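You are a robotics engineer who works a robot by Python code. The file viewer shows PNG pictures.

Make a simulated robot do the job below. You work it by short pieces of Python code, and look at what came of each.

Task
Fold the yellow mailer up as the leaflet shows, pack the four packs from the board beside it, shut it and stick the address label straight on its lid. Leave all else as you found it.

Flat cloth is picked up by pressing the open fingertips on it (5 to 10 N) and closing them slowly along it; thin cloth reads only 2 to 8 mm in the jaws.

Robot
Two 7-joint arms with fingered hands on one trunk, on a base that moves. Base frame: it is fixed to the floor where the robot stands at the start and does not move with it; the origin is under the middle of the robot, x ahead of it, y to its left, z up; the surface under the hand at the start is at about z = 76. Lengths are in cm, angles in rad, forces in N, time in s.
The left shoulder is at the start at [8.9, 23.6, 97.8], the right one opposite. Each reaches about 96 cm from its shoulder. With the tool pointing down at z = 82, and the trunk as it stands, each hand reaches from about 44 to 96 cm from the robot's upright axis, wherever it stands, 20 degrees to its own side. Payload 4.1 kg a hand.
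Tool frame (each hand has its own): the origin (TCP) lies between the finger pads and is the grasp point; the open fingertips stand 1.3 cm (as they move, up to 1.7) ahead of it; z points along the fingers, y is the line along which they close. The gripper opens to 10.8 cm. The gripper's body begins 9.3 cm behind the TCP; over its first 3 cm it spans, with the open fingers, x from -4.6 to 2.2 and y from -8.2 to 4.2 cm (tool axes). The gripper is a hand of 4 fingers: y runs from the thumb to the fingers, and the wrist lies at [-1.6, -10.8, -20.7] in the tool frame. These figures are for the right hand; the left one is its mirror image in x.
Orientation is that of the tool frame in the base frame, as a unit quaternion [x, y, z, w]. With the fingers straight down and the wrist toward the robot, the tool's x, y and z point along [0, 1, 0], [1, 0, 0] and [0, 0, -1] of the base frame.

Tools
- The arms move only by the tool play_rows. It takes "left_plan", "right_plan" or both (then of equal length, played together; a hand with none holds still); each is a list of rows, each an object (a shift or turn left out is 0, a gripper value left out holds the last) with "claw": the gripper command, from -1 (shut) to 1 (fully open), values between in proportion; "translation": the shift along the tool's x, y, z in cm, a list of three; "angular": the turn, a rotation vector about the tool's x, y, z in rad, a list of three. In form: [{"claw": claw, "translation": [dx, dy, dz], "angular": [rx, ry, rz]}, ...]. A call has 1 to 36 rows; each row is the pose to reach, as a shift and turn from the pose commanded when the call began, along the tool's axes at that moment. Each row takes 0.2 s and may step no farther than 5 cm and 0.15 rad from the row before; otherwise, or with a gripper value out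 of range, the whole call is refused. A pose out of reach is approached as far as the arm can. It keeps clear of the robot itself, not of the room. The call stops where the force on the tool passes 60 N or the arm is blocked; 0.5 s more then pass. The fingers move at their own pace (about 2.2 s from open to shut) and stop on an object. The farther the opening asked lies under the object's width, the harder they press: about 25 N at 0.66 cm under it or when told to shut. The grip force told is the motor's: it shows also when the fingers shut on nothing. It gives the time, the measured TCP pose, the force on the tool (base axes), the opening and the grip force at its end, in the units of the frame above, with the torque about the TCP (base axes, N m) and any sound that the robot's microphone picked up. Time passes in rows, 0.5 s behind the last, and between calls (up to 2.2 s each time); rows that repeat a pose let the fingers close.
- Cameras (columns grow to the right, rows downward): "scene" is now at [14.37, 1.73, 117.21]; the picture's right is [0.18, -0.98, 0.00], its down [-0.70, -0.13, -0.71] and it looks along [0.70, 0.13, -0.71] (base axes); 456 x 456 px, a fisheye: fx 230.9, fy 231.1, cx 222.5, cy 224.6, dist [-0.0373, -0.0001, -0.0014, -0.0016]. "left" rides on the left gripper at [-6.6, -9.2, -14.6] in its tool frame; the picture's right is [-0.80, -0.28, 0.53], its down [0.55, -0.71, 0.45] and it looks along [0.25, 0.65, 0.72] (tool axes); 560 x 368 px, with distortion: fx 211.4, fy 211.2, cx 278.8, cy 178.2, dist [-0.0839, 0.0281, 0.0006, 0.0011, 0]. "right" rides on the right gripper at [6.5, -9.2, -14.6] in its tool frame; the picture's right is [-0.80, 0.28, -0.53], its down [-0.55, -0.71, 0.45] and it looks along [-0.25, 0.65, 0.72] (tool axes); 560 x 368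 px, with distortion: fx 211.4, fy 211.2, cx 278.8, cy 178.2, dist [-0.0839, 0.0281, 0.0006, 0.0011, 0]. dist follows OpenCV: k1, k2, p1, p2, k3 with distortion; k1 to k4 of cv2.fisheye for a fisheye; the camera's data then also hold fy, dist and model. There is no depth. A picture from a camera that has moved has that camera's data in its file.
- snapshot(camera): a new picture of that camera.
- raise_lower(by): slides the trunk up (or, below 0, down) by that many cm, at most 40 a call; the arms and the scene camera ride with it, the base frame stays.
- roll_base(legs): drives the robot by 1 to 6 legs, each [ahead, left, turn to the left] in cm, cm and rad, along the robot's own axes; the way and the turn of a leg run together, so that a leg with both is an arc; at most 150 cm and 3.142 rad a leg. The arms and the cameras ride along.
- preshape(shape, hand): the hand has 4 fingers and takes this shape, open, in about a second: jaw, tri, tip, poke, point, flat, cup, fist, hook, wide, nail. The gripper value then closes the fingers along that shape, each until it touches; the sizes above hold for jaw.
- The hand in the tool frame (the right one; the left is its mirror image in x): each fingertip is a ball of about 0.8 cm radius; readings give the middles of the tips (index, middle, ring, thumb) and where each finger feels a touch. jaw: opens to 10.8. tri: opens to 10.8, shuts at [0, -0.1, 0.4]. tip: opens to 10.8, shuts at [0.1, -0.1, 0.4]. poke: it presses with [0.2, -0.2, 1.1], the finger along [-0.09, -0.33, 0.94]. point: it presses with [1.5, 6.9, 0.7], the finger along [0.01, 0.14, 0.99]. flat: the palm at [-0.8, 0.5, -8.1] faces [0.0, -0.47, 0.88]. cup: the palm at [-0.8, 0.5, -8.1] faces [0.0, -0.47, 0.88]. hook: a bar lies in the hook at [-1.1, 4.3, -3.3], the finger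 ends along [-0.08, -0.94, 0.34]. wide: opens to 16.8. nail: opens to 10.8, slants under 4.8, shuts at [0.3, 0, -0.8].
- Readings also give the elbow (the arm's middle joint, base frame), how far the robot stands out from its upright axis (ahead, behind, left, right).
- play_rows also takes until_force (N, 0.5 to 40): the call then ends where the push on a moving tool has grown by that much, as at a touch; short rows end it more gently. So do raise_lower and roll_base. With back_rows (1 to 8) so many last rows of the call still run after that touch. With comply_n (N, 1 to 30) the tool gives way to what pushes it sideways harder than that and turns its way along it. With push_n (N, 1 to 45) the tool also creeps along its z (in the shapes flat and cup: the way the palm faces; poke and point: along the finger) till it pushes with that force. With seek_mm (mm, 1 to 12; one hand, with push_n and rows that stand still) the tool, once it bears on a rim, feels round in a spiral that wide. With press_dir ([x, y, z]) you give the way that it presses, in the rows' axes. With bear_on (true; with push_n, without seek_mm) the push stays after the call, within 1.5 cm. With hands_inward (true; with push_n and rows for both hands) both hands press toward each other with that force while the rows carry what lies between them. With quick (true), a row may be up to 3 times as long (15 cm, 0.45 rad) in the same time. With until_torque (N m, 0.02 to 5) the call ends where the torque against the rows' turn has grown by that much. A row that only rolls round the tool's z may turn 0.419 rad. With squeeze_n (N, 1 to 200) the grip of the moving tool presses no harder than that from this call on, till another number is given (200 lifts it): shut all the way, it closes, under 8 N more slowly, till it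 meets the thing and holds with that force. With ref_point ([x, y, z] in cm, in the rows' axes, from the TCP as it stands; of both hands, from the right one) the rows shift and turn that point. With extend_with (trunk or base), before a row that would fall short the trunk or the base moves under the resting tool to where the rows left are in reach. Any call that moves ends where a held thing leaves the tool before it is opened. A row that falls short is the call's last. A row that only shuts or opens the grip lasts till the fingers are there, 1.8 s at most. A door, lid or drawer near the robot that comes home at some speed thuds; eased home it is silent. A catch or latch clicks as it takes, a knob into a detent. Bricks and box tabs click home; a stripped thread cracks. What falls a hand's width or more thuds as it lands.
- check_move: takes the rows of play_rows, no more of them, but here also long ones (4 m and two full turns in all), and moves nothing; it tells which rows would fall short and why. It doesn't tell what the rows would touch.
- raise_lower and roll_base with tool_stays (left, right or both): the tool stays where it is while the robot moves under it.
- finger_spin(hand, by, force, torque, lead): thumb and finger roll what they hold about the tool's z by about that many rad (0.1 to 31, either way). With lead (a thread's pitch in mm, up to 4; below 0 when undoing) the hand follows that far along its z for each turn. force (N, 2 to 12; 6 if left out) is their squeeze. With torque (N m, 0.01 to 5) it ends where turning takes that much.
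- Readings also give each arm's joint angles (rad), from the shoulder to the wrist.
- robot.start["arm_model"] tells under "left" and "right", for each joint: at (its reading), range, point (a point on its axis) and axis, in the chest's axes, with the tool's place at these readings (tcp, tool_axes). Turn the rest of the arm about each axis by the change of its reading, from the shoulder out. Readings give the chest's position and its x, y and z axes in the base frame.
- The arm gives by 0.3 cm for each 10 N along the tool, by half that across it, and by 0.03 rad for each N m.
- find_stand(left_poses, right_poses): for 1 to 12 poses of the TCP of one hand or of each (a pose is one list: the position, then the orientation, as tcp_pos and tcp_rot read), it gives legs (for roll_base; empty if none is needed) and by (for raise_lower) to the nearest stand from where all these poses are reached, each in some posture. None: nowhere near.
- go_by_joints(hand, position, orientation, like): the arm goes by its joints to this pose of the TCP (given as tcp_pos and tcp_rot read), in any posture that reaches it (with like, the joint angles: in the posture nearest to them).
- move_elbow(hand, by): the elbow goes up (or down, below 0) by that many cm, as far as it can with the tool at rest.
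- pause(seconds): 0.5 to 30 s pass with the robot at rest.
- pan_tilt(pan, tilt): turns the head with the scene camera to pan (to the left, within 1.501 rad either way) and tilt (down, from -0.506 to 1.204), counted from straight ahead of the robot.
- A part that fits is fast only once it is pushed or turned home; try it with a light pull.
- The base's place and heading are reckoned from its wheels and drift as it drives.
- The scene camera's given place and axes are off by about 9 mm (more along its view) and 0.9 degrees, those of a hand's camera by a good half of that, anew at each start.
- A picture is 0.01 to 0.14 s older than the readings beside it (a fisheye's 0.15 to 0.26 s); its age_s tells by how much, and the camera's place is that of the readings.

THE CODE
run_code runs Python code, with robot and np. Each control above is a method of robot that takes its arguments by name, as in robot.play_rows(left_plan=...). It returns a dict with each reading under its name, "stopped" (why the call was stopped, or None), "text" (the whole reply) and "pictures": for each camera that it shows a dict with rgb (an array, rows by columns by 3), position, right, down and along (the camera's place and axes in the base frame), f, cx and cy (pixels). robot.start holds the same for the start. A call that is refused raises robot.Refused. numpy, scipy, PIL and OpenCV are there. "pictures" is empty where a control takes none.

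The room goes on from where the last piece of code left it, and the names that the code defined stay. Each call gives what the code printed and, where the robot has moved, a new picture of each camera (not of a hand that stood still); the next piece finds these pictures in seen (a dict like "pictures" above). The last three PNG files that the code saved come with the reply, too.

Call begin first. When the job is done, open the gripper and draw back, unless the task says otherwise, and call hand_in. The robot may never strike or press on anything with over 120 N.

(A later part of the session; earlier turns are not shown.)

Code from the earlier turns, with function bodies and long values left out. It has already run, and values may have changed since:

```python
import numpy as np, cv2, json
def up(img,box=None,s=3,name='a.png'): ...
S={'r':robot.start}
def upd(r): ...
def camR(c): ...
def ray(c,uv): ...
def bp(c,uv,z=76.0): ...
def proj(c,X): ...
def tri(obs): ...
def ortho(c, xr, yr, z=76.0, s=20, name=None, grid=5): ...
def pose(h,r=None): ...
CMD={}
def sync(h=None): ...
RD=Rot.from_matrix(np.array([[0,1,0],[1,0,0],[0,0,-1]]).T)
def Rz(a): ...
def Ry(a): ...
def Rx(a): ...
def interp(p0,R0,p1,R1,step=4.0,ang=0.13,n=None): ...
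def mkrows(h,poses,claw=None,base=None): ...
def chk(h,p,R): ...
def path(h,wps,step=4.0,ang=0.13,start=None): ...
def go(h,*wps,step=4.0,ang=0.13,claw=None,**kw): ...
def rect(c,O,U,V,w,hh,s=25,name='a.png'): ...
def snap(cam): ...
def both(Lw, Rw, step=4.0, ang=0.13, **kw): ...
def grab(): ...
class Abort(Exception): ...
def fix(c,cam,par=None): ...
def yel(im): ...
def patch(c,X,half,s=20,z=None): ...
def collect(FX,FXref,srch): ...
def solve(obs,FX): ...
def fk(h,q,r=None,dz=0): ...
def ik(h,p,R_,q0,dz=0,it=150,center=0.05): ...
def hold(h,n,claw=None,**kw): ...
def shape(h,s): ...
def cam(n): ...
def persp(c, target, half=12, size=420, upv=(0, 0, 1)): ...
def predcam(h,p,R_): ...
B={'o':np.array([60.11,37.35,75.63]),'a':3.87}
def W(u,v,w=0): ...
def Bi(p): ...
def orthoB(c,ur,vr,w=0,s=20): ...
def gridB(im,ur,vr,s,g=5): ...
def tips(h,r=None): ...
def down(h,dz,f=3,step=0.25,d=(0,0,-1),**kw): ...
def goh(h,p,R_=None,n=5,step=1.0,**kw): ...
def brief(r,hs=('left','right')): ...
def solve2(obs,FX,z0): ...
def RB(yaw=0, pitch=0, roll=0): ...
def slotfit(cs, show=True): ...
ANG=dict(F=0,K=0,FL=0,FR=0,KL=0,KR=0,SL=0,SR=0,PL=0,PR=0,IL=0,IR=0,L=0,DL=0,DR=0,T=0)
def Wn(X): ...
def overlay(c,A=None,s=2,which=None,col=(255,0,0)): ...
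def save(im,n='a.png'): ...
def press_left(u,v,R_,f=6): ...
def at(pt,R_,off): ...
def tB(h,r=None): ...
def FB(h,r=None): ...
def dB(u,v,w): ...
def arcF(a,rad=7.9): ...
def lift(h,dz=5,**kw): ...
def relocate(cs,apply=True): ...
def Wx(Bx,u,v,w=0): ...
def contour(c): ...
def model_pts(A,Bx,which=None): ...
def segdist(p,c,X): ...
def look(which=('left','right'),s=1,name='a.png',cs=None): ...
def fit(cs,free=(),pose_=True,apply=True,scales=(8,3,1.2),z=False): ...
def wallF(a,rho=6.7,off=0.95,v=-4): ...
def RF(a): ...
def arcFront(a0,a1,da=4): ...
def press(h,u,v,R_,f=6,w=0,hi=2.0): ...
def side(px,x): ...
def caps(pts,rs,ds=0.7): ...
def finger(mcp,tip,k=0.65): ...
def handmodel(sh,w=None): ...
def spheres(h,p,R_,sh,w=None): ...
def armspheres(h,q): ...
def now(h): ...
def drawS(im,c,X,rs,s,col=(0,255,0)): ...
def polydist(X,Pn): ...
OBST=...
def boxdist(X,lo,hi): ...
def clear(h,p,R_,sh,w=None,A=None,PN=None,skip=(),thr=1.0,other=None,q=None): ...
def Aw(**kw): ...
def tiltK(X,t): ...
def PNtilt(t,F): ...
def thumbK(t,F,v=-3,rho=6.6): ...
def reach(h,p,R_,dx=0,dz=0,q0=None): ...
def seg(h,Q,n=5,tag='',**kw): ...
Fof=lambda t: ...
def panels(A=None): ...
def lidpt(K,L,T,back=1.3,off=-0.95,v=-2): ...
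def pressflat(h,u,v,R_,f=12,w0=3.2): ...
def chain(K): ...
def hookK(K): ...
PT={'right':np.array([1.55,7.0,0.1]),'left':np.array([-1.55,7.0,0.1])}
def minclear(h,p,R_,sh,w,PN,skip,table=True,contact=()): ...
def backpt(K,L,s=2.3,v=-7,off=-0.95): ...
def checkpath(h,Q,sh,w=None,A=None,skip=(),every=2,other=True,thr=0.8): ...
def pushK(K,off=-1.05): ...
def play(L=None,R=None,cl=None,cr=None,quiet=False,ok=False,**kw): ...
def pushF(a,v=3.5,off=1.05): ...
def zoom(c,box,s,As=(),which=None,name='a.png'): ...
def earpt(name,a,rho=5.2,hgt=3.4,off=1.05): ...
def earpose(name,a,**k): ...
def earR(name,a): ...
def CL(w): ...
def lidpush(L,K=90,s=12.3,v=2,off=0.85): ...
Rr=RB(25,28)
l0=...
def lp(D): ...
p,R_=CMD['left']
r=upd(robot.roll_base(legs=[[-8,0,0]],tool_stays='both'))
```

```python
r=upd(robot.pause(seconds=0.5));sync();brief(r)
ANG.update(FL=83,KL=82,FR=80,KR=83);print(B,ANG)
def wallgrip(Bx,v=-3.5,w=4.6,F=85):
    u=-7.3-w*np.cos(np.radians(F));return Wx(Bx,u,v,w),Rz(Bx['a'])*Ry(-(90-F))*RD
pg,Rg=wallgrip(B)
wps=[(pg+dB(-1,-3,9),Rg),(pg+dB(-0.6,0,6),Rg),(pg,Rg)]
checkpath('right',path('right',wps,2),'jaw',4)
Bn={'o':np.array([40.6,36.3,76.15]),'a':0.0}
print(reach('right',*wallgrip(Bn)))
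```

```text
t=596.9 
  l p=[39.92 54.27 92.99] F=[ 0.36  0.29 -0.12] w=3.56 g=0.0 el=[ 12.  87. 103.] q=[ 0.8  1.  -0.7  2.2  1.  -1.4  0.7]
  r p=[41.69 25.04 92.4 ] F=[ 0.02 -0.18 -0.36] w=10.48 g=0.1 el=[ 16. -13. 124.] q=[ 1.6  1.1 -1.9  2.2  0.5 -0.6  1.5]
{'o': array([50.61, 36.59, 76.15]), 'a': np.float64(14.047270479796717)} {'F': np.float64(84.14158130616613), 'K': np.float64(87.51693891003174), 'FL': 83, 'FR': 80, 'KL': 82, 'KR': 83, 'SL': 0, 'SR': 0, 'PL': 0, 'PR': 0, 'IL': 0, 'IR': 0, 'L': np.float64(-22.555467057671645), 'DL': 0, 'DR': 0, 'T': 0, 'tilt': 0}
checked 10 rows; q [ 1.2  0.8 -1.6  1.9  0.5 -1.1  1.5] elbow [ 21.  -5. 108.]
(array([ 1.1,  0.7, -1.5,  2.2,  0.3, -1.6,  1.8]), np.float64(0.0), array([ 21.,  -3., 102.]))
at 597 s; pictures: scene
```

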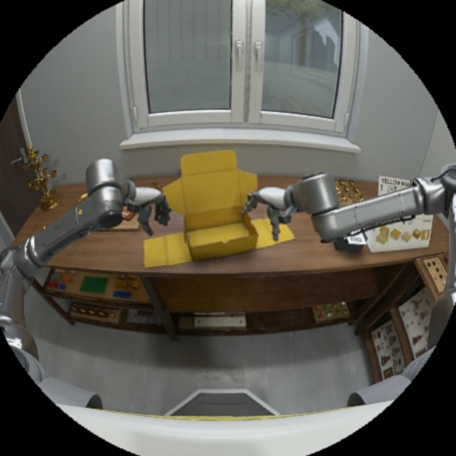

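```python
go('left',((38,64,95),Rz(-35)*RD),quiet=True)
r=upd(robot.move_elbow(hand='right',by=-14));sync('right')
go('right',*wps[:2],claw=CL(4),quiet=True)
hold('right',3,quiet=True)
seg('right',path('right',wps[2:],0.8),tag='down',n=2)
hold('right',2,-1,squeeze_n=12,quiet=True);r=hold('right',4)
Q=[]
B0={'o':B['o'].copy(),'a':B['a']}
for f in np.linspace(0,1,25)[1:]:
    Q.append(wallgrip({'o':B0['o']*(1-f)+Bn['o']*f,'a':B0['a']*(1-f)}))
r=play(R=Q+[Q[-1]]*3)
B.update(Bn)
fit([cam('left'),cam('scene')],free=('K','L'));look(('left','right','scene'))
```

```text
down F [ 0.1  0.1 -0.5]  | other F [ 0.3 -0.1  0.1]  
t=607.7 
  r p=[43.8  31.43 80.81] F=[-0.16  0.26 -0.31] w=0.00 g=12.1 el=[ 19.  -5. 101.] q=[ 1.   0.7 -1.3  1.9  0.4 -1.2  1.3]
    touch(B) I[-7.9 -2.6  4.2] M[-7.9 -4.4  4.2] R[-8.1 -6.   4.7] T[-8.2 -3.3  4.3]
t=613.6 
  r p=[32.99 32.76 80.83] F=[ 0.06 -0.07  0.02] w=0.06 g=12.0 el=[18. -3. 96.] q=[ 0.9  0.6 -1.4  2.2  0.3 -1.7  1.7]
    touch(B) I[-17.8   1.5   4.2] M[-18.3  -0.3   4.2] R[-19.   -1.9   4.7] T[-18.3   0.7   4.4]
fit [40.22 35.69 76.15] -5.42 {'K': 84.6, 'L': -20.3} inl 0.66
at 614 s; pictures: scene, right, left, a.png
```

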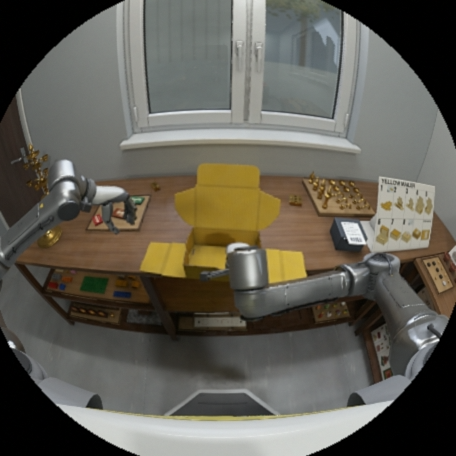

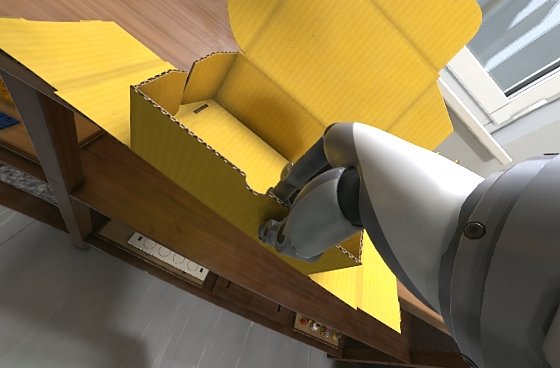

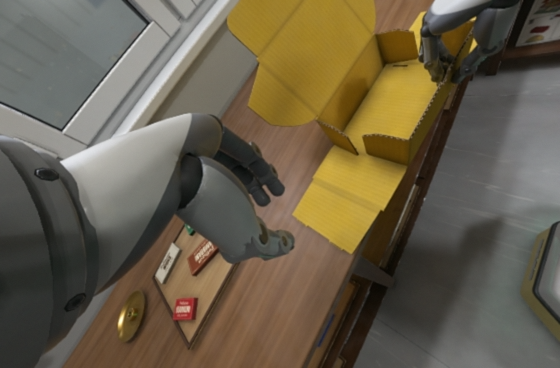

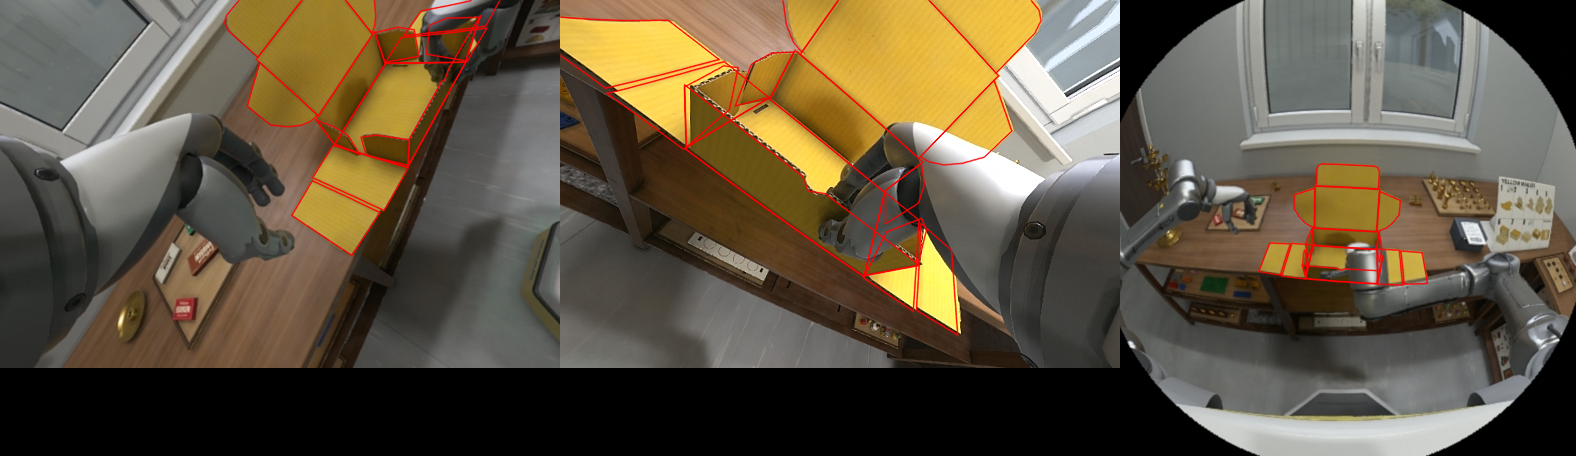

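```python
p,R_=CMD['right']
c0=B['o'].copy();tgt=np.array([40.0,36.3,76.15]);da=-B['a']
Q=[]
for f in np.linspace(0,1,9)[1:]:
    Rq=Rz(da*f);Q.append((c0+(tgt-c0)*f+Rq.apply(p-c0),Rq*R_))
play(R=Q+[Q[-1]]*2,quiet=True)
B['o']=tgt;B['a']=0.0
hold('right',3,CL(3.5),quiet=True);hold('right',2,quiet=True)
p,R_=CMD['right'];go('right',(p+dB(-0.6,0,7),),step=1,quiet=True)
go('right',(W(-2,-16,17),RB(45,0,0)),quiet=True)
go('left',(W(-3,24,14),RB(-30,0,0)),quiet=True)
ANG.update(K=87,L=-22)
fit([cam('left'),cam('scene'),cam('right')],free=('F','K','L'))
ur=(-12,6);vr=(-45,45)
save(np.vstack([gridB(orthoB(cam(h),ur,vr,w=-0.15,s=14)[0],ur,vr,14) for h in('left','right','scene')]))
```

```text
fit [40.32 35.62 76.15] -5.26 {'F': 86.0, 'K': 83.5, 'L': -17.5} inl 0.76
at 623 s; pictures: scene, right, left, a.png
```

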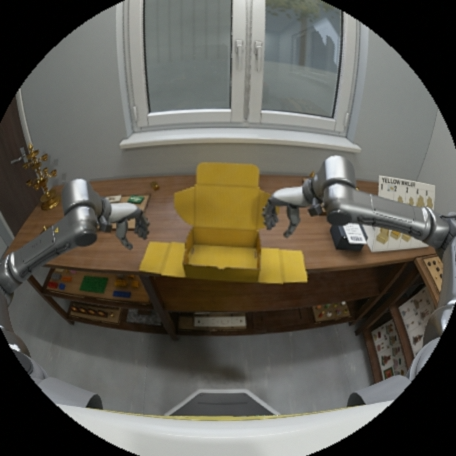

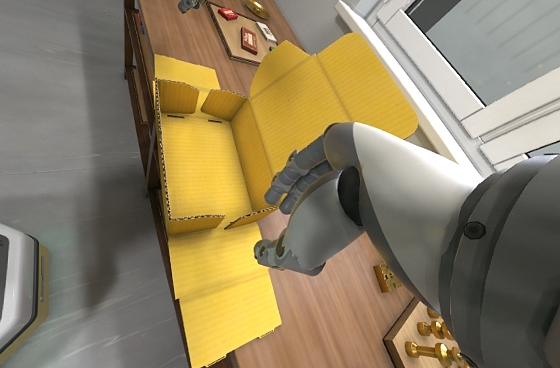

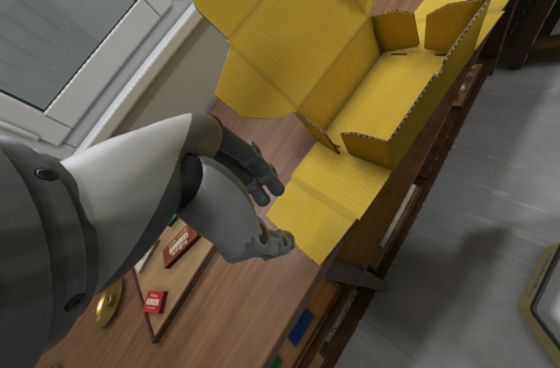

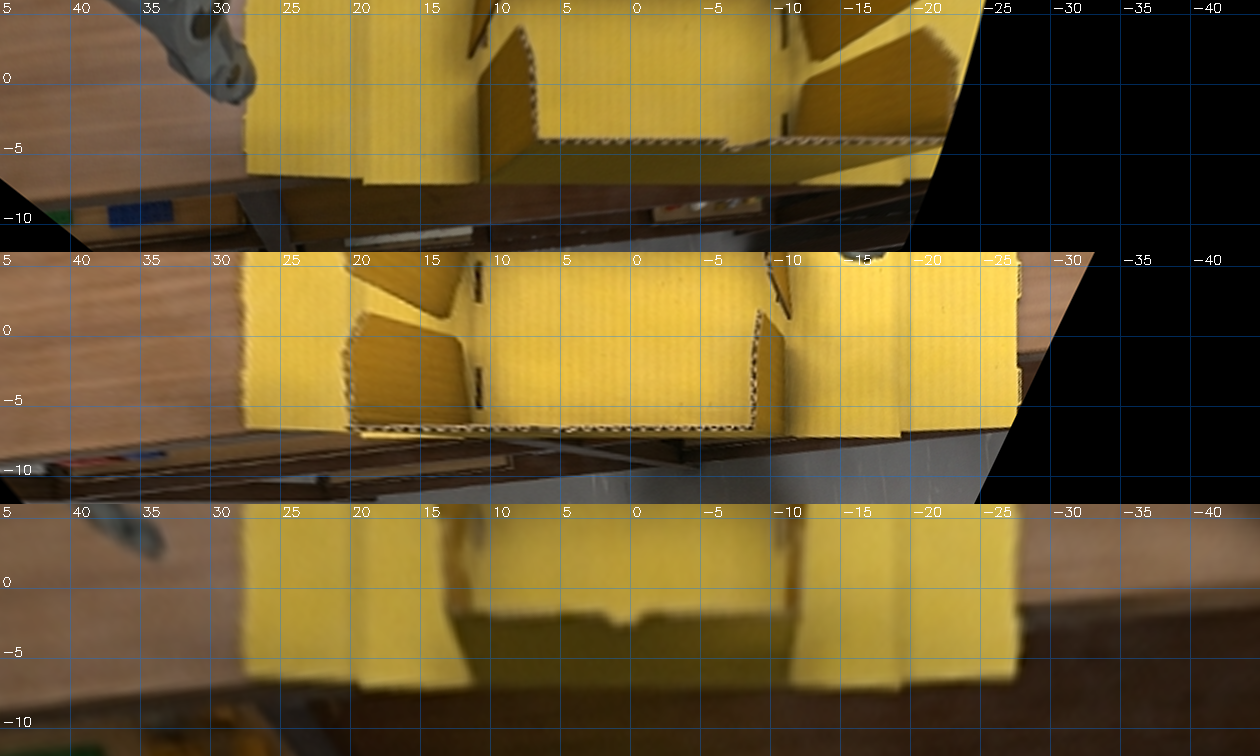

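```python
OBST['table']=((36.45,-70,70),(97,140,75.95))
ANG.update(K=85,L=-19,F=85)
IF={'right':np.array([1.25,10.1,-2.3]),'left':np.array([-1.25,10.1,-2.3])}
def sideA(n,S_,Phi): return Aw(**{'S'+n:S_,'P'+n:Phi/2,'I'+n:Phi/2})
def sidept(n,S_,Phi,d,u,off):
    s=1 if n=='L' else -1;a=np.radians([S_,S_+Phi/2,S_+Phi]);l=np.array([7.9,0.55,d])
    return W(u,s*(11.2+(np.cos(a)*l).sum()+off*np.sin(a[2])),(np.sin(a)*l).sum()-off*np.cos(a[2]))
def touchoff(h,fn,sh,w,Pn,gap=0.22):
    for off in np.arange(4,0.5,-0.05):
        p,R_=fn(off);X,rs,tag=spheres(h,p,R_,sh,w)
        if (polydist(Rz(B['a']).inv().apply(X-B['o']),Pn)-rs).min()<=gap: return off
    return 1.05
def st1(t):
    # t: direction of the inner panel
    S_=np.interp(t,[-10,0,30,104,200],[-10,0,18,90,90]);return S_,t-S_
def sweep(n,t,extra=0,du=0):
    h='right' if n=='R' else 'left';m=1 if n=='R' else -1;S_,Phi=st1(t)
    R_=RB(m*np.interp(t,[0,60,180],[8,10,10]),np.interp(t,[0,30,90,180],[45,42,25,18]))
    d=np.interp(t,[0,25,60,180],[4.2,4.8,6.0,6.2]);u=np.interp(t,[0,20,90,180],[-4.9,-4.6,-4.3,-4.0])+du
    fn=lambda off:(at(sidept(n,S_,Phi,d,u,off),R_,IF[h]),R_)
    off=touchoff(h,lambda o:(at(sidept(n,S_,Phi,d,u-du,o),R_,IF[h]),R_),'flat',None,panels(sideA(n,S_,Phi))['I'+n])
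    return fn(off+extra)
Rh=RB(-70);ph_=W(0.3,4.5,1.2)
q=np.array([0.6,0.7,-1.3,2.1,-0.5,-1.3,1.5])
for t in(0,15,30,60,90,104,130,160,180):
    p,R_=sweep('R',t);A=sideA('R',*st1(t));q,e_,el=reach('right',p,R_,q0=q)
    print(t,Bi(p+R_.apply(IF['right'])),q,e_,el,clear('right',p,R_,'flat',A=A,other=(ph_,Rh,'jaw',2.5),thr=0.9),clear('left',ph_,Rh,'jaw',2.5,A=A,skip=('tip','ttip','fing'),thr=1.3))
```

```text
0 [ -4.9  -23.85  -2.25] [-0.1  0.8 -0.9  1.7 -1.4 -0.8  2.2] 0.0 [-15. -14.  85.] {'IR': '0.2 fing'} {'base': '1.0 thumb', 'table': '1.2 thumb'}
15 [ -4.67 -24.51   0.41] [-0.2  0.8 -0.7  1.8 -1.4 -0.6  2. ] 0.0 [-19. -13.  85.] {'IR': '0.2 fing'} {'base': '1.0 thumb', 'table': '1.2 thumb'}
30 [ -4.56 -24.55   3.38] [-0.3  0.6 -0.5  1.9 -1.2 -0.4  1.6] 0.0 [-24.  -8.  82.] {'IR': '0.2 fing'} {'base': '1.0 thumb', 'table': '1.2 thumb'}
60 [ -4.43 -21.32  10.61] [-0.1  0.8 -0.7  2.3 -0.6 -0.9  1.2] 0.0 [-16. -14.  85.] {'IR': '0.2 fing'} {'base': '1.0 thumb', 'table': '1.2 thumb'}
90 [ -4.3  -14.23  14.27] [ 0.   0.4 -0.7  2.5 -0.4 -1.4  0.7] 0.0 [-12.  -0.  77.] {'IR': '0.2 tip'} {'base': '1.0 thumb', 'table': '1.2 thumb'}
104 [ -4.25 -10.63  14.58] [ 0.   0.2 -0.7  2.5 -0.4 -1.5  0.6] 0.0 [-11.   6.  76.] {'IR': '0.2 tip'} {'base': '1.0 thumb', 'table': '1.2 thumb'}
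130 [-4.17 -7.69 13.62] [ 0.   0.1 -0.7  2.4 -0.5 -1.5  0.5] 0.0 [-10.   9.  76.] {'IR': '0.2 tip'} {'base': '1.0 thumb', 'table': '1.2 thumb'}
160 [-4.07 -5.29 11.02] [ 0.   0.1 -0.8  2.3 -0.5 -1.5  0.6] 0.0 [-10.  11.  75.] {'IR': '0.2 tip'} {'base': '1.0 thumb', 'table': '1.2 thumb'}
180 [-4.   -4.61  9.19] [ 0.   0.1 -0.8  2.3 -0.5 -1.5  0.6] 0.0 [-10.  10.  75.] {'F': '0.1 ttip', 'IR': '0.2 tip'} {'base': '1.0 thumb', 'table': '1.2 thumb'}
at 623 s; pictures: none, as the robot has not moved
```

```python
r=upd(robot.raise_lower(by=8,tool_stays='both'));sync()
def holdbase(h,u,v,R_,w=2.5,f=12):
    go(h,(W(u-1,v,13),R_),claw=CL(w),quiet=True)
    go(h,(W(u,v,2.4),R_),step=2,quiet=True)
    down(h,2,3,0.2,quiet=True)
    return hold(h,10,push_n=f,bear_on=True)
p,R_=CMD['right'];go('right',(W(-9,-26,15),RB(25,10)),quiet=True)
shape('right','flat')
wps=[(W(-2,12,16),Rh),(W(-0.7,4.5,13),Rh),(W(0.3,4.5,2.4),Rh)]
checkpath('left',path('left',wps,2),'jaw',2.5)
go('left',wps[0],quiet=True)
holdbase('left',0.3,4.5,Rh)
p0,R0=sweep('R',0,extra=0.6,du=-5)
wps=[(p0+dB(-1,0,9),RB(12,30)),(p0,R0)]
checkpath('right',path('right',wps,2),'flat')
```

```text
checked 18 rows; q [ 0.8  0.6 -1.   1.7  1.2 -0.9 -0.3] elbow [ 16.  76. 102.]
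t=636.8 
  l p=[41.18 40.02 77.56] F=[-1.82  0.68 11.71] w=2.60 g=0.0 el=[ 16.  75. 101.] q=[ 0.8  0.6 -1.   1.7  1.2 -1.  -0.3]
    touch(B) T[-0.7  6.7  0. ]
  left_still pressing with: 12
checked 15 rows; q [-0.2  0.7 -0.8  1.5 -1.8 -0.8  2.5] elbow [-20. -10.  90.]
at 637 s; pictures: scene, right, left
```

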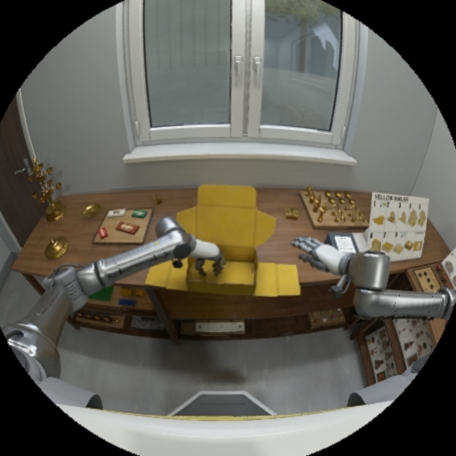

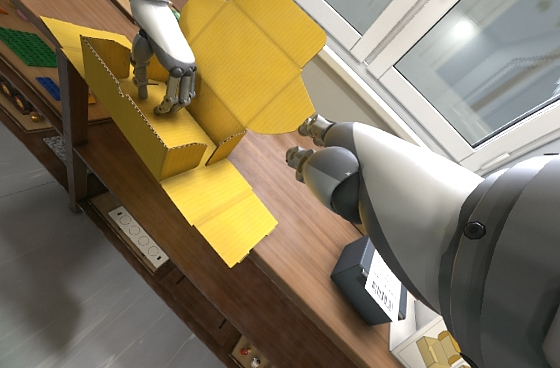

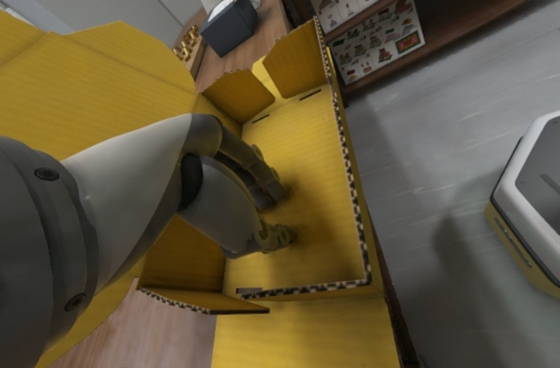

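```python
fit([cam('left'),cam('scene'),cam('right')],free=('F','K','L'))
p0,R0=sweep('R',0,extra=0.6,du=-5)
go('right',(p0+dB(-1,0,9),RB(12,30)),(p0,R0),step=2.5)
seg('right',path('right',[sweep('R',0,extra=0.6)],0.7),tag='in',n=3)
print(Bi(tips('right')))
t0=0
for t1 in(8,20,35,50):
    r=seg('right',[sweep('R',t) for t in np.linspace(t0,t1,6)[1:]],tag=t1,n=4);t0=t1
brief(r)
ANG.update(sideA('R',*st1(t0)));look(('left','right','scene'))
```

```text
fit [40.21 35.5  76.15] -5.09 {'F': 85.7, 'K': 82.8, 'L': -17.4} inl 0.6
t=640.4 
  r p=[22.66 10.99 64.43] F=[ 0.2  0.4 -0.3] w=10.35 g=0.0 el=[-21.  -9.  91.] q=[-0.2  0.6 -0.7  1.5 -1.9 -0.7  2.5]
  left_still pressing with: 12
in F [ 0.1 -0.  -0.2]  | other F [-0.2  0.2 11.9]  
[[ -5.07 -23.88  -2.62]
 [ -3.65 -26.22  -2.21]
 [ -4.11 -28.66  -2.35]
 [ -8.67 -24.38  -5.9 ]]
8 F [ 0.  -0.1 -0.1]  | other F [ 0.8  0.6 11.3]  
20 F [ 0.3  0.2 -0.4] I[ -6.3 -24.6   3. ] | other F [ 0.9 -3.  12.7]  
35 F [ 0.1 -0.4 -0.8] I[ -5.  -23.9   5.5] | other F [-0.1 -0.4 12.5]  
50 F [ 0.1 -0.5 -0.3] I[ -4.5 -22.6   9.8] | other F [-0.   0.9 12.7]  
t=652.2 
  l p=[41.22 39.87 77.53] F=[ 0.07  0.86 12.68] w=2.54 g=0.1 el=[ 16.  75. 101.] q=[ 0.8  0.6 -1.   1.6  1.2 -1.  -0.3]
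    touch(B) T[-0.6  6.6  0.1]
  r p=[27.16 11.16 76.79] F=[ 0.04 -0.49 -0.27] w=0.00 g=0.1 el=[-21. -10.  91.] q=[-0.3  0.7 -0.6  2.  -1.  -0.6  1.5]
    touch(B) I[ -4.5 -22.6   9.8]
  left_still pressing with: 12
at 652 s; pictures: scene, right, a.png
```

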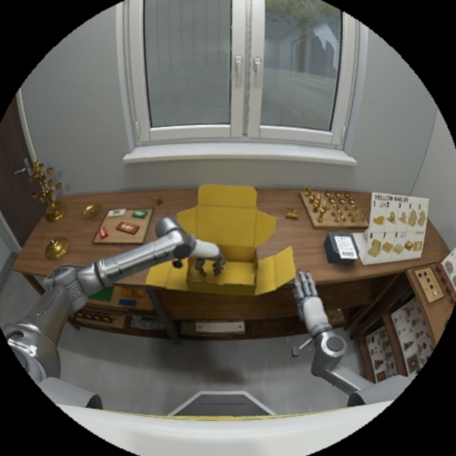

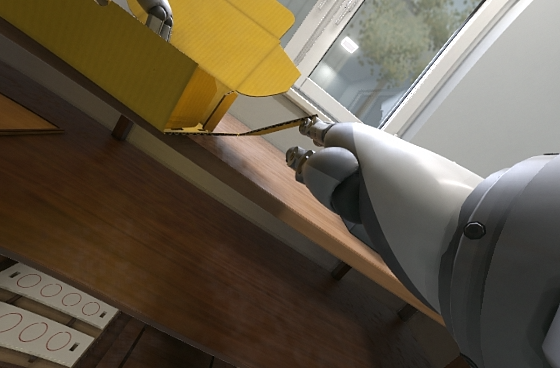

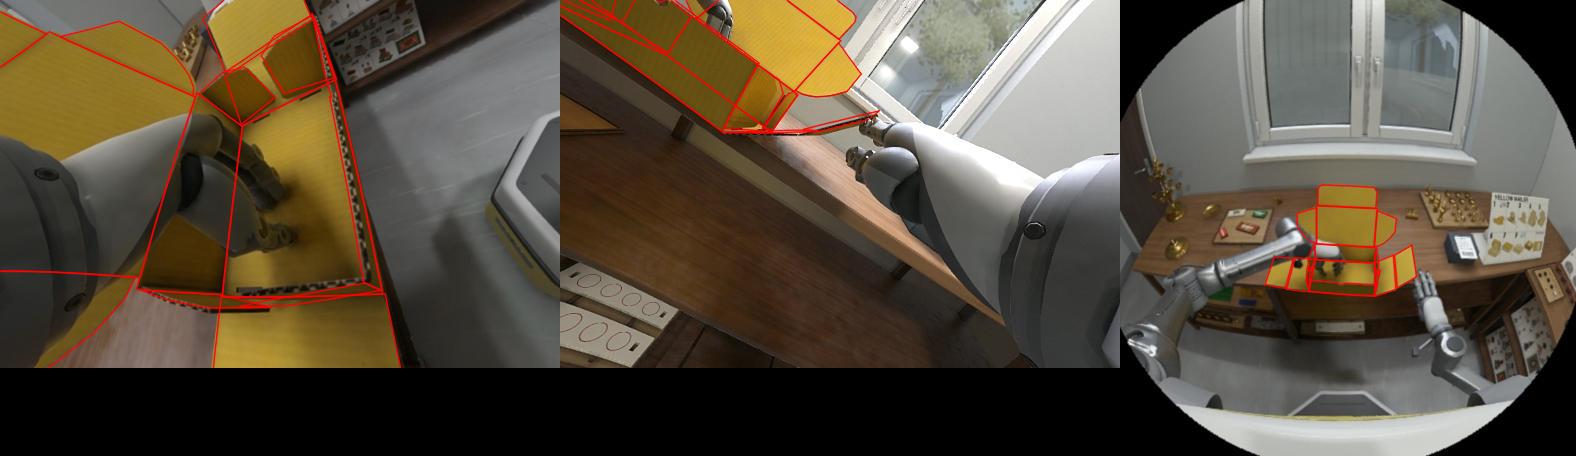

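```python
def st1(t):
    S_=np.interp(t,[-10,0,30,50,110,200],[-10,0,18,34,90,90]);return S_,t-S_
for t1 in(70,90,105,120):
    r=seg('right',[sweep('R',t) for t in np.linspace(t0,t1,7)[1:]],tag=t1,n=4);t0=t1
brief(r,['right'])
ANG.update(sideA('R',*st1(t0)));ANG.update(FR=90,KR=90);look(('left','right','scene'))
```

```text
70 F [ 0.3 -0.6 -0.5] I[ -6.1 -19.3  13.4] | other F [-0.   0.5 11.7]  
90 F [-0.4 -0.9 -0.3] I[ -4.2 -14.2  14.4] | other F [-0.2  0.4 11.9]  
105 F [ 0.1 -0.8  0.2] M[ -2.5 -12.4  15.1] | other F [-1.5  0.1 11.4]  
120 F [-0.9 -0.9  1.4] I[-6.2 -9.9 15.9] M[ -2.3 -10.3  14.8] | other F [-1.8  0.1 12.5]  
t=661.2 
  r p=[27.02 25.22 84.51] F=[-0.99 -0.79  1.42] w=10.37 g=0.0 el=[-8. -4. 87.] q=[ 0.1  0.5 -1.   2.3 -0.5 -1.3  1. ]
    touch(B) I[-6.2 -9.9 15.9] M[ -2.3 -10.3  14.8]
  left_still pressing with: 12
at 661 s; pictures: scene, right, a.png
```

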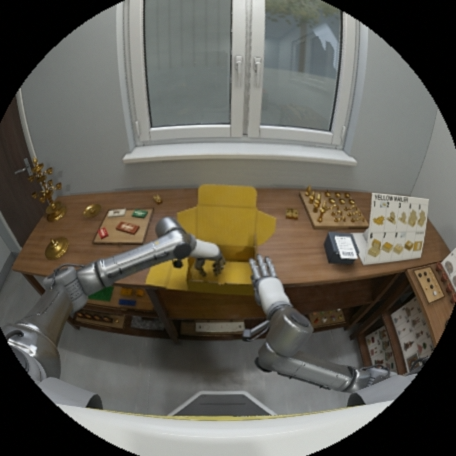

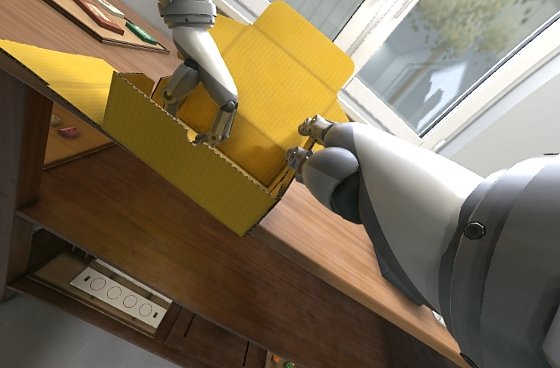

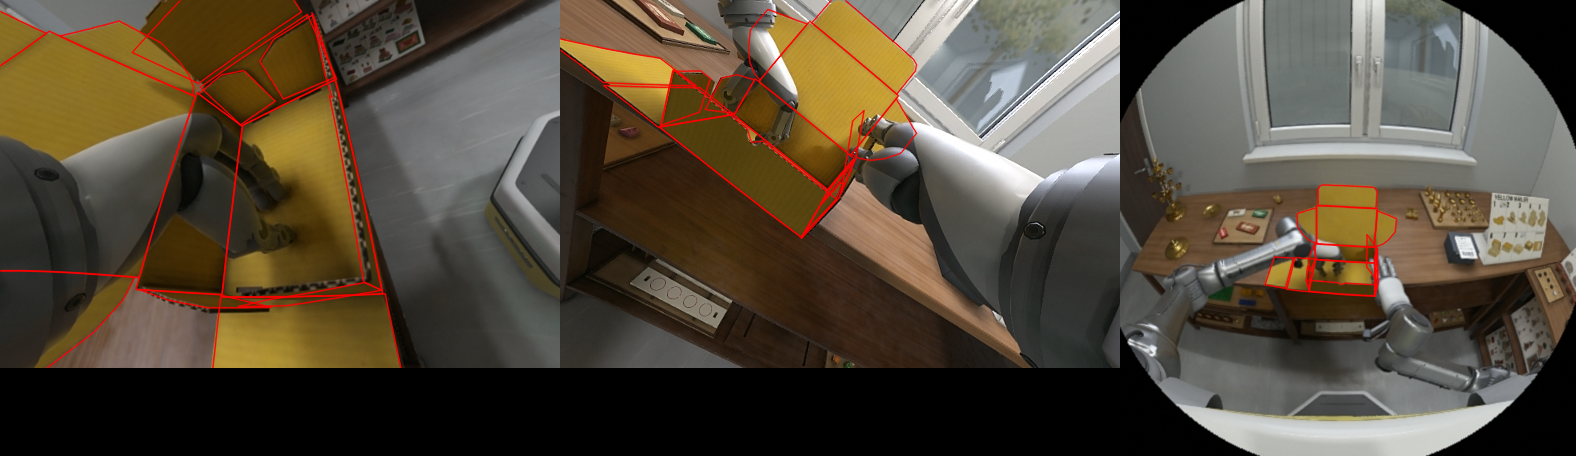

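```python
print(Bi(tips('right')),S['r']['right_fingertips'])
a=zoom(cam('right'),(210,60,390,250),4,name=None);b=zoom(cam('left'),(130,0,370,190),4,name=None)
save(np.hstack([a,b]));zoom(cam('scene'),(170,200,310,320),7,name='b.png');
```

```text
[[ -4.06  -8.58  14.86]
 [ -2.34 -10.89  14.88]
 [ -2.9  -13.38  14.94]
 [ -8.62  -9.43  13.13]] [[1.39, 10.38, -2.68], [-1.18, 11.59, -2.19], [-3.54, 10.71, -2.62], [1.33, 5.43, -2.89]]
at 661 s; pictures: a.png, b.png
```

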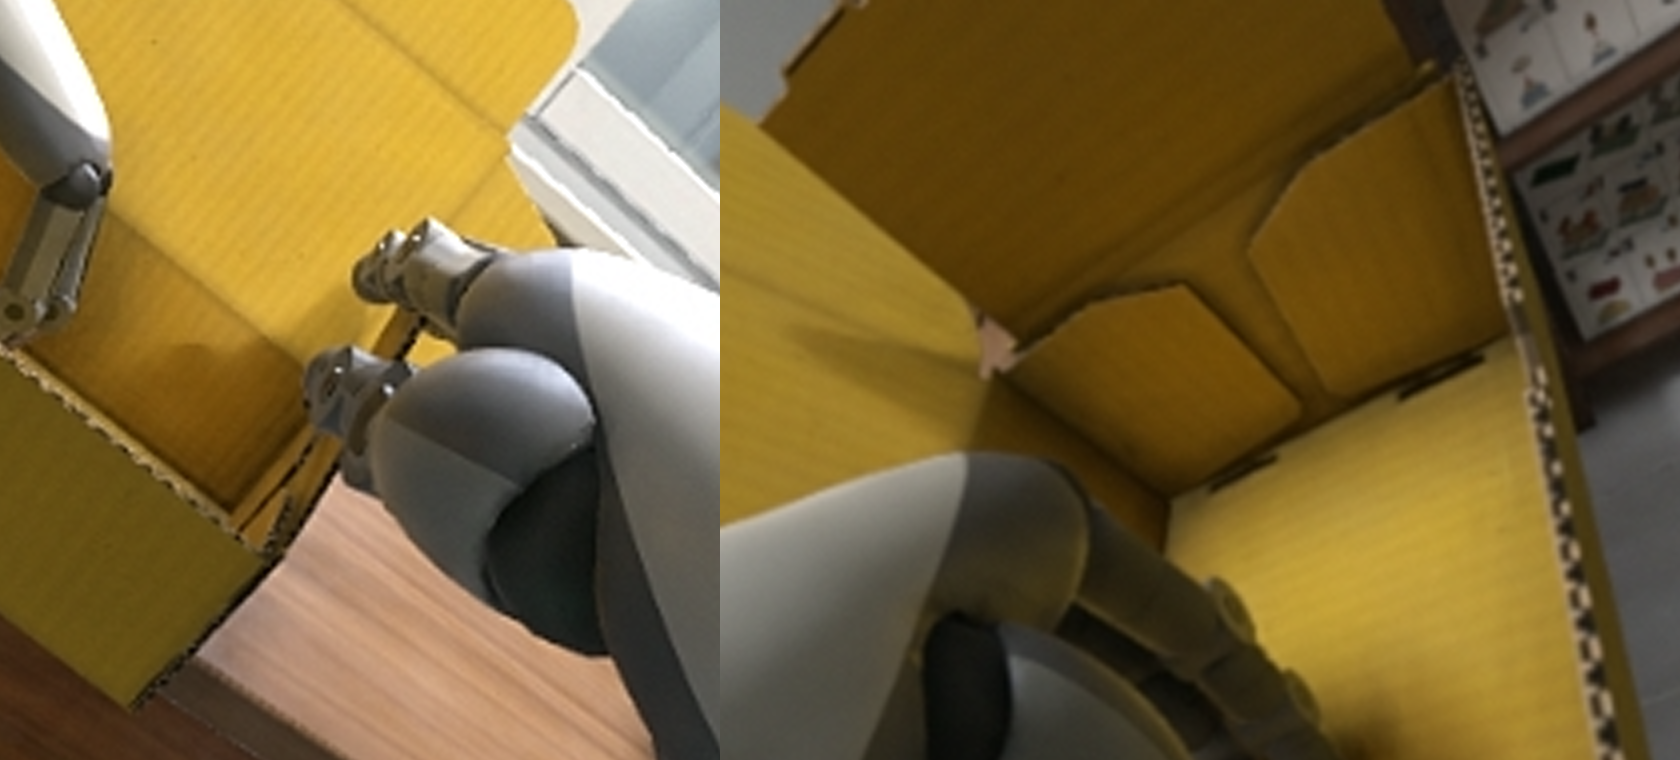

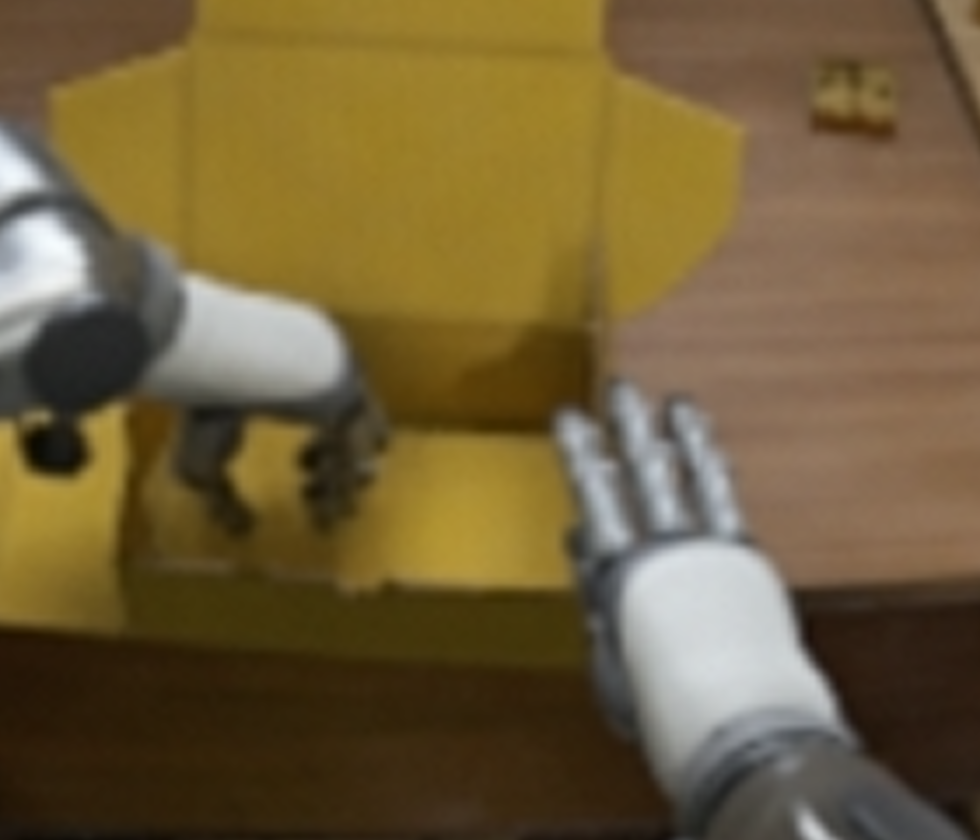

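```python
p,R_=CMD['right']
seg('right',path('right',[(p+dB(0,-1.2,1.2),),(p+dB(-1.5,-4,1.2),),(p+dB(-6.5,-6.5,1.2),)],0.6),tag='out',n=4)
p,R_=CMD['right'];go('right',(W(-8,-29,17),RB(35,10)),quiet=True)
shape('right','jaw')
ANG.update(sideA('R',60,4));ANG.update(FR=84,KR=84)
fit([cam('left'),cam('scene'),cam('right')],free=('SR','PR','K','L','F'));look(('left','right','scene'))
```

```text
out F [ 0.1 -0.2  0.1]  | other F [ 0.2  0.  12. ]  
fit [40.21 35.5  76.15] -5.09 {'SR': 60.0, 'PR': 2.0, 'K': 82.8, 'L': -17.4, 'F': 85.7} inl 0.55
at 670 s; pictures: scene, right, a.png
```

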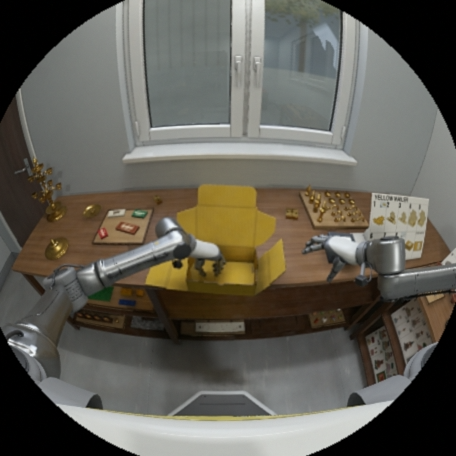

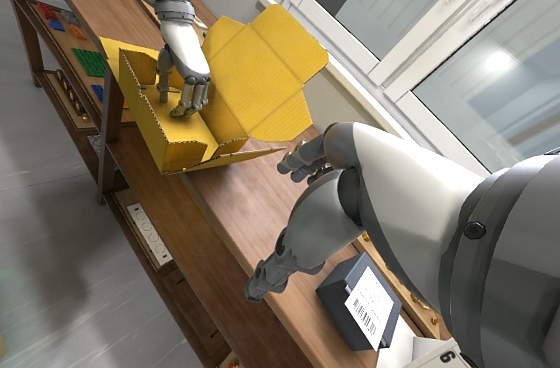

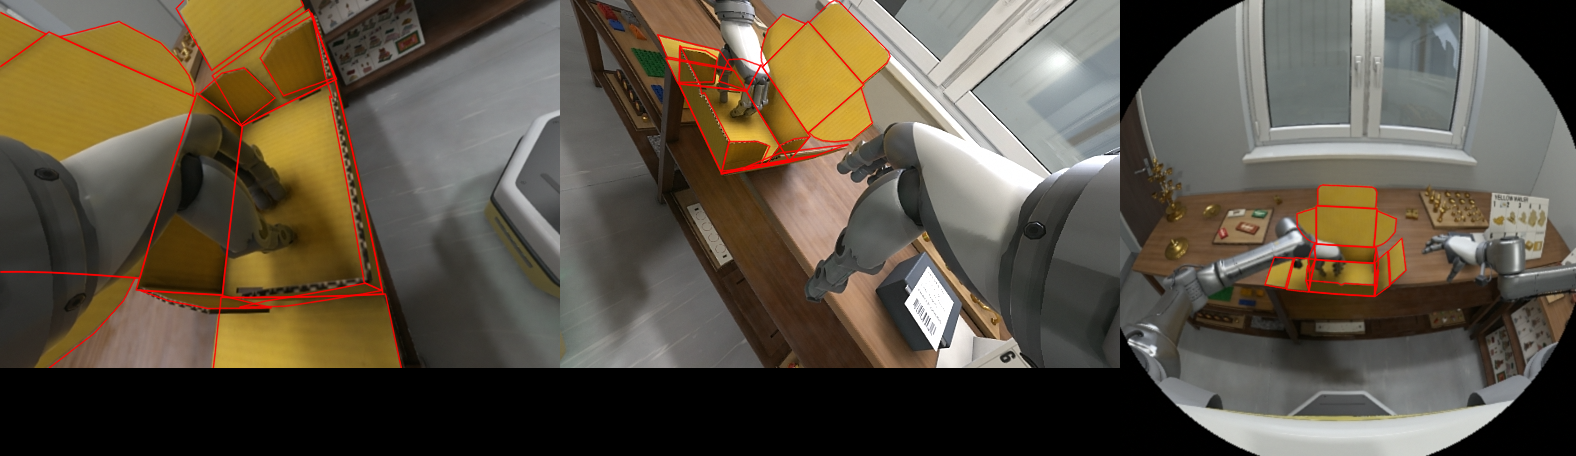

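```python
def st2(t):
    S_=np.interp(t,[40,64,100,118,300],[36,60,83,90,90]);return S_,t-S_
def roll(n,t,extra=0,u=0.3,gapT=0.15):
    h='right' if n=='R' else 'left';m=1 if n=='R' else -1;S_,Phi=st2(t)
    pit=np.interp(t,[64,104,150,180,225,270],[38,27,16,14,6,0])
    R_=RB(m*np.interp(t,[64,150],[82,90]),pit)
    d=np.interp(t,[64,110,160,230,270],[5.6,5.6,6.1,6.1,6.0])
    w=6.4
    if t>180:
        c=Bi(sidept(n,S_,Phi,d,u,1.05));w=min(6.4,(11.2+0.25+0.8+gapT-abs(c[1]))/np.cos(np.radians(pit))-1.6)
    MF=np.array([-1*m,w/2+0.8,0.4])
    fn=lambda off:(at(sidept(n,S_,Phi,d,u,off),R_,MF),R_)
    off=touchoff(h,fn,'jaw',w,panels(sideA(n,S_,Phi))['I'+n]) if t<=180 else 1.05
    return (*fn(off+extra),CL(w)),w
q=np.array(S['r']['right_joint angles'])
for t in(64,80,100,120,150,180,200,220,240,255,270):
    (p,R_,c_),w=roll('R',t);A=sideA('R',*st2(t));A.update(FR=90,KR=90);q,e_,el=reach('right',p,R_,q0=q)
    print(t,round(w,1),Bi(p+R_.apply([-1,w/2+.8,.4])),Bi(p+R_.apply([-.3,-w/2-.8,.25])),q,e_,el,clear('right',p,R_,'jaw',w,A=A,other=now('left'),thr=0.7,q=q),clear('left',*now('left'),A=A,skip=('tip','ttip'),thr=1.3).get('IR'))
```

```text
64 6.4 [  0.3  -19.84  11.4 ] [ -1.28 -26.08   6.59] [ 0.6  1.1 -1.2  1.4 -0.2  0.8  1. ] 0.0 [  5. -19. 108.] {'IR': '0.2 fing'} None
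80 6.4 [  0.3  -16.76  13.17] [ -1.16 -23.38   8.87] [ 0.7  1.1 -1.2  1.5 -0.3  0.7  1.2] 0.0 [  6. -19. 110.] {'IR': '0.2 fing'} None
100 6.4 [  0.3  -12.51  14.14] [ -0.98 -19.55  10.5 ] [ 0.8  1.1 -1.3  1.5 -0.4  0.7  1.4] 0.0 [  9. -18. 112.] {'IR': '0.2 fing'} None
120 6.4 [ 0.3  -9.16 13.92] [ -0.76 -16.53  10.91] [ 0.9  1.  -1.4  1.5 -0.5  0.6  1.5] 0.0 [ 12. -16. 113.] {'IR': '0.2 tip'} None
150 6.4 [ 0.3  -6.23 12.24] [ -0.4  -13.96  10.18] [ 1.   1.  -1.4  1.5 -0.7  0.6  1.7] 0.0 [ 15. -13. 114.] {'IR': '0.2 tip'} None
180 6.4 [ 0.3  -4.71  9.29] [ -0.4  -12.51   7.5 ] [ 1.   0.9 -1.5  1.4 -0.7  0.6  1.7] 0.0 [ 16. -11. 113.] {'SR': '0.5 ttip', 'IR': '0.2 tip', 'other': '2.8 fing-fing'} None
200 6.3 [ 0.3  -4.66  7.12] [ -0.4  -12.43   5.84] [ 1.   0.9 -1.5  1.4 -0.8  0.6  1.8] 0.0 [ 17. -10. 112.] {'SR': '0.4 ttip', 'IR': '0.3 tip', 'other': '2.2 fing-fing'} None
220 5.5 [ 0.3  -5.35  5.02] [ -0.4  -12.42   4.31] [ 1.1  0.8 -1.5  1.4 -0.9  0.6  1.8] 0.0 [ 18.  -9. 112.] {'FR': '0.7 ttip', 'SR': '0.4 ttip', 'IR': '0.2 tip', 'other': '2.1 fing-fing'} None
240 4.1 [ 0.3  -6.72  3.31] [ -0.4  -12.41   3.06] [ 1.1  0.8 -1.5  1.3 -1.   0.7  1.9] 0.0 [ 18.  -9. 112.] {'FR': '0.6 ttip', 'SR': '0.4 ttip', 'IR': '0.3 tip', 'other': '2.6 fing-fing'} None
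255 2.7 [ 0.3  -8.08  2.41] [ -0.4  -12.41   2.41] [ 1.1  0.8 -1.5  1.3 -1.   0.7  1.9] 0.0 [ 18.  -9. 112.] {'FR': '0.6 ttip', 'SR': '0.4 ttip', 'IR': '0.3 tip'} None
270 1.2 [ 0.3 -9.6  1.9] [ -0.4  -12.4    2.05] [ 1.1  0.8 -1.5  1.3 -1.   0.7  1.9] 0.0 [ 18.  -9. 112.] {'FR': '0.6 tip', 'KR': '0.6 tip', 'SR': '0.4 ttip', 'IR': '0.3 tip'} None
at 670 s; pictures: none, as the robot has not moved
```

```python
(p0,R0,c0),w=roll('R',64,extra=2)
wps=[(p0+dB(-1,-2,2),RB(65,25)),(p0,R0)]
checkpath('right',path('right',wps,2),'jaw',6.4)
go('right',*wps,step=2,claw=c0)
t0=64
seg('right',path('right',[roll('R',64)[0]],0.6),tag='touch',n=2)
for t1 in(85,105,125,150):
    r=seg('right',[roll('R',t)[0] for t in np.linspace(t0,t1,7)[1:]],tag=t1,n=4);t0=t1
brief(r,['right'])
ANG.update(sideA('R',*st2(t0)));ANG.update(FR=90,KR=90);look(('left','right','scene'))
```

```text
checked 8 rows; q [ 0.7  1.1 -1.3  1.4  0.   0.9  0.9] elbow [  5. -20. 110.]
t=671.8 
  r p=[36.7  10.59 84.32] F=[-0.7  0.2 -0.2] w=6.39 g=0.0 el=[  5. -20. 110.] q=[ 0.7  1.2 -1.3  1.4  0.   0.9  0.9]
  left_still pressing with: 12
touch F [0.2 0.2 0.1]  | other F [ 0.2  0.5 12.1]  
85 F [ 0.  -0.  -0.2]  | other F [ 0.1  1.  11.4]  
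105 F [ 0.1 -0.5 -0.3] M[  0.2 -10.2  15.8] | other F [ 0.1  0.7 11.4]  
125 F [ 0.  -1.9  0.4] I[-1.8 -8.3 13. ] | other F [ 0.8  0.4 11.7]  
150 F [-0.2 -1.   1.3] I[-1.8 -5.8 11.3] | other F [ 0.7 -0.2 11.5]  
t=682.9 
  r p=[38.76 25.34 87.54] F=[-0.29 -0.94  1.34] w=6.48 g=0.0 el=[ 17. -13. 119.] q=[ 1.2  1.  -1.7  1.6 -0.3  0.5  1.4]
    touch(B) I[-1.8 -5.8 11.3]
  left_still pressing with: 12
at 683 s; pictures: scene, right, a.png
```

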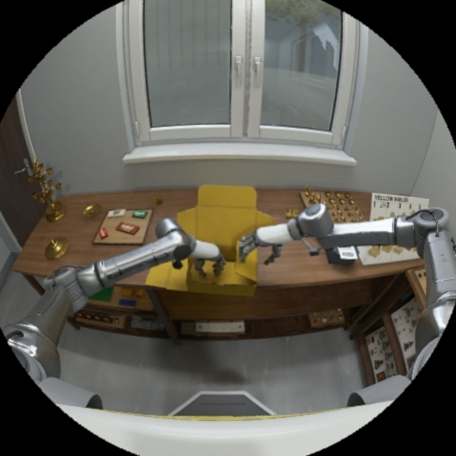

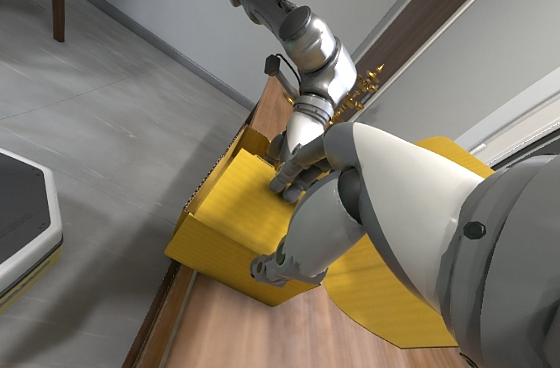

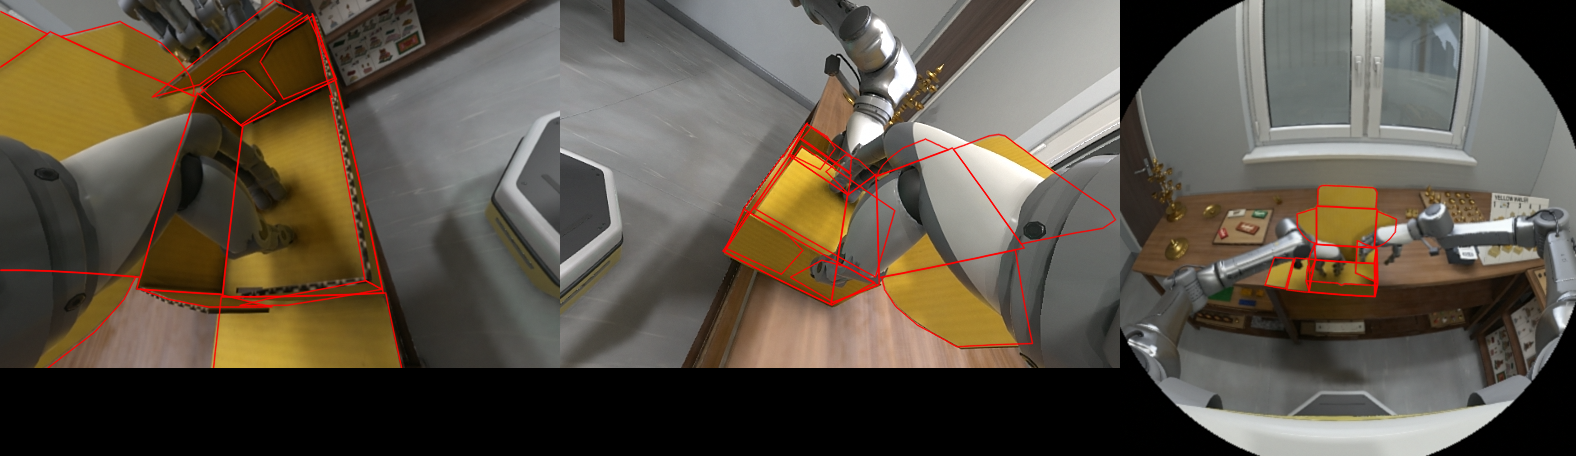

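```python
for t1 in(170,185,200):
    r=seg('right',[(lambda q:(q[0],q[1],None))(roll('R',t)[0]) for t in np.linspace(t0,t1,5)[1:]],tag=t1,n=4);t0=t1
def rollstep(n,t1):
    h='right' if n=='R' else 'left'
    (p,R_,c_),w=roll(n,t1)
    Q=[(a,b,None) for a,b in interp(*CMD[h],p,R_,n=4)]+[(p,R_,c_)]*2
    r=seg(h,Q,tag='%d w=%.1f'%(t1,w),n=4);print('    width',r[h+'_width'],'grip',r[h+'_grip_force']);return r
for t1 in(214,226):
    rollstep('R',t1);t0=t1
ANG.update(sideA('R',*st2(t0)));look(('left','right'),s=1)
```

```text
170 F [ 0.3 -0.7  1.5] M[ 0.6 -5.1  9.3] | other F [-0.1  0.8 11.3]  
185 F [-0.4 -0.   1.8] M[ 0.5 -4.4  7.5] | other F [ 0.3  0.5 12.9]  
200 F [-0.1  0.   1.6] M[ 0.2 -4.3  6. ] | other F [ 0.4  0.4 12.6]  
214 w=5.8 F [-0.1  0.9  0.9] M[-0.  -5.5  4.5] | other F [ 0.6 -0.5 11.7]  
    width 5.75 grip 0.0
226 w=5.1 F [0.  0.4 1.1] I[-1.5 -6.7  3.7] M[ 0.4 -6.7  3.8] R[ 2.1 -7.   4.1] | other F [ 0.5 -0.5 11.6]  
    width 4.47 grip 0.8
at 696 s; pictures: scene, right, a.png
```

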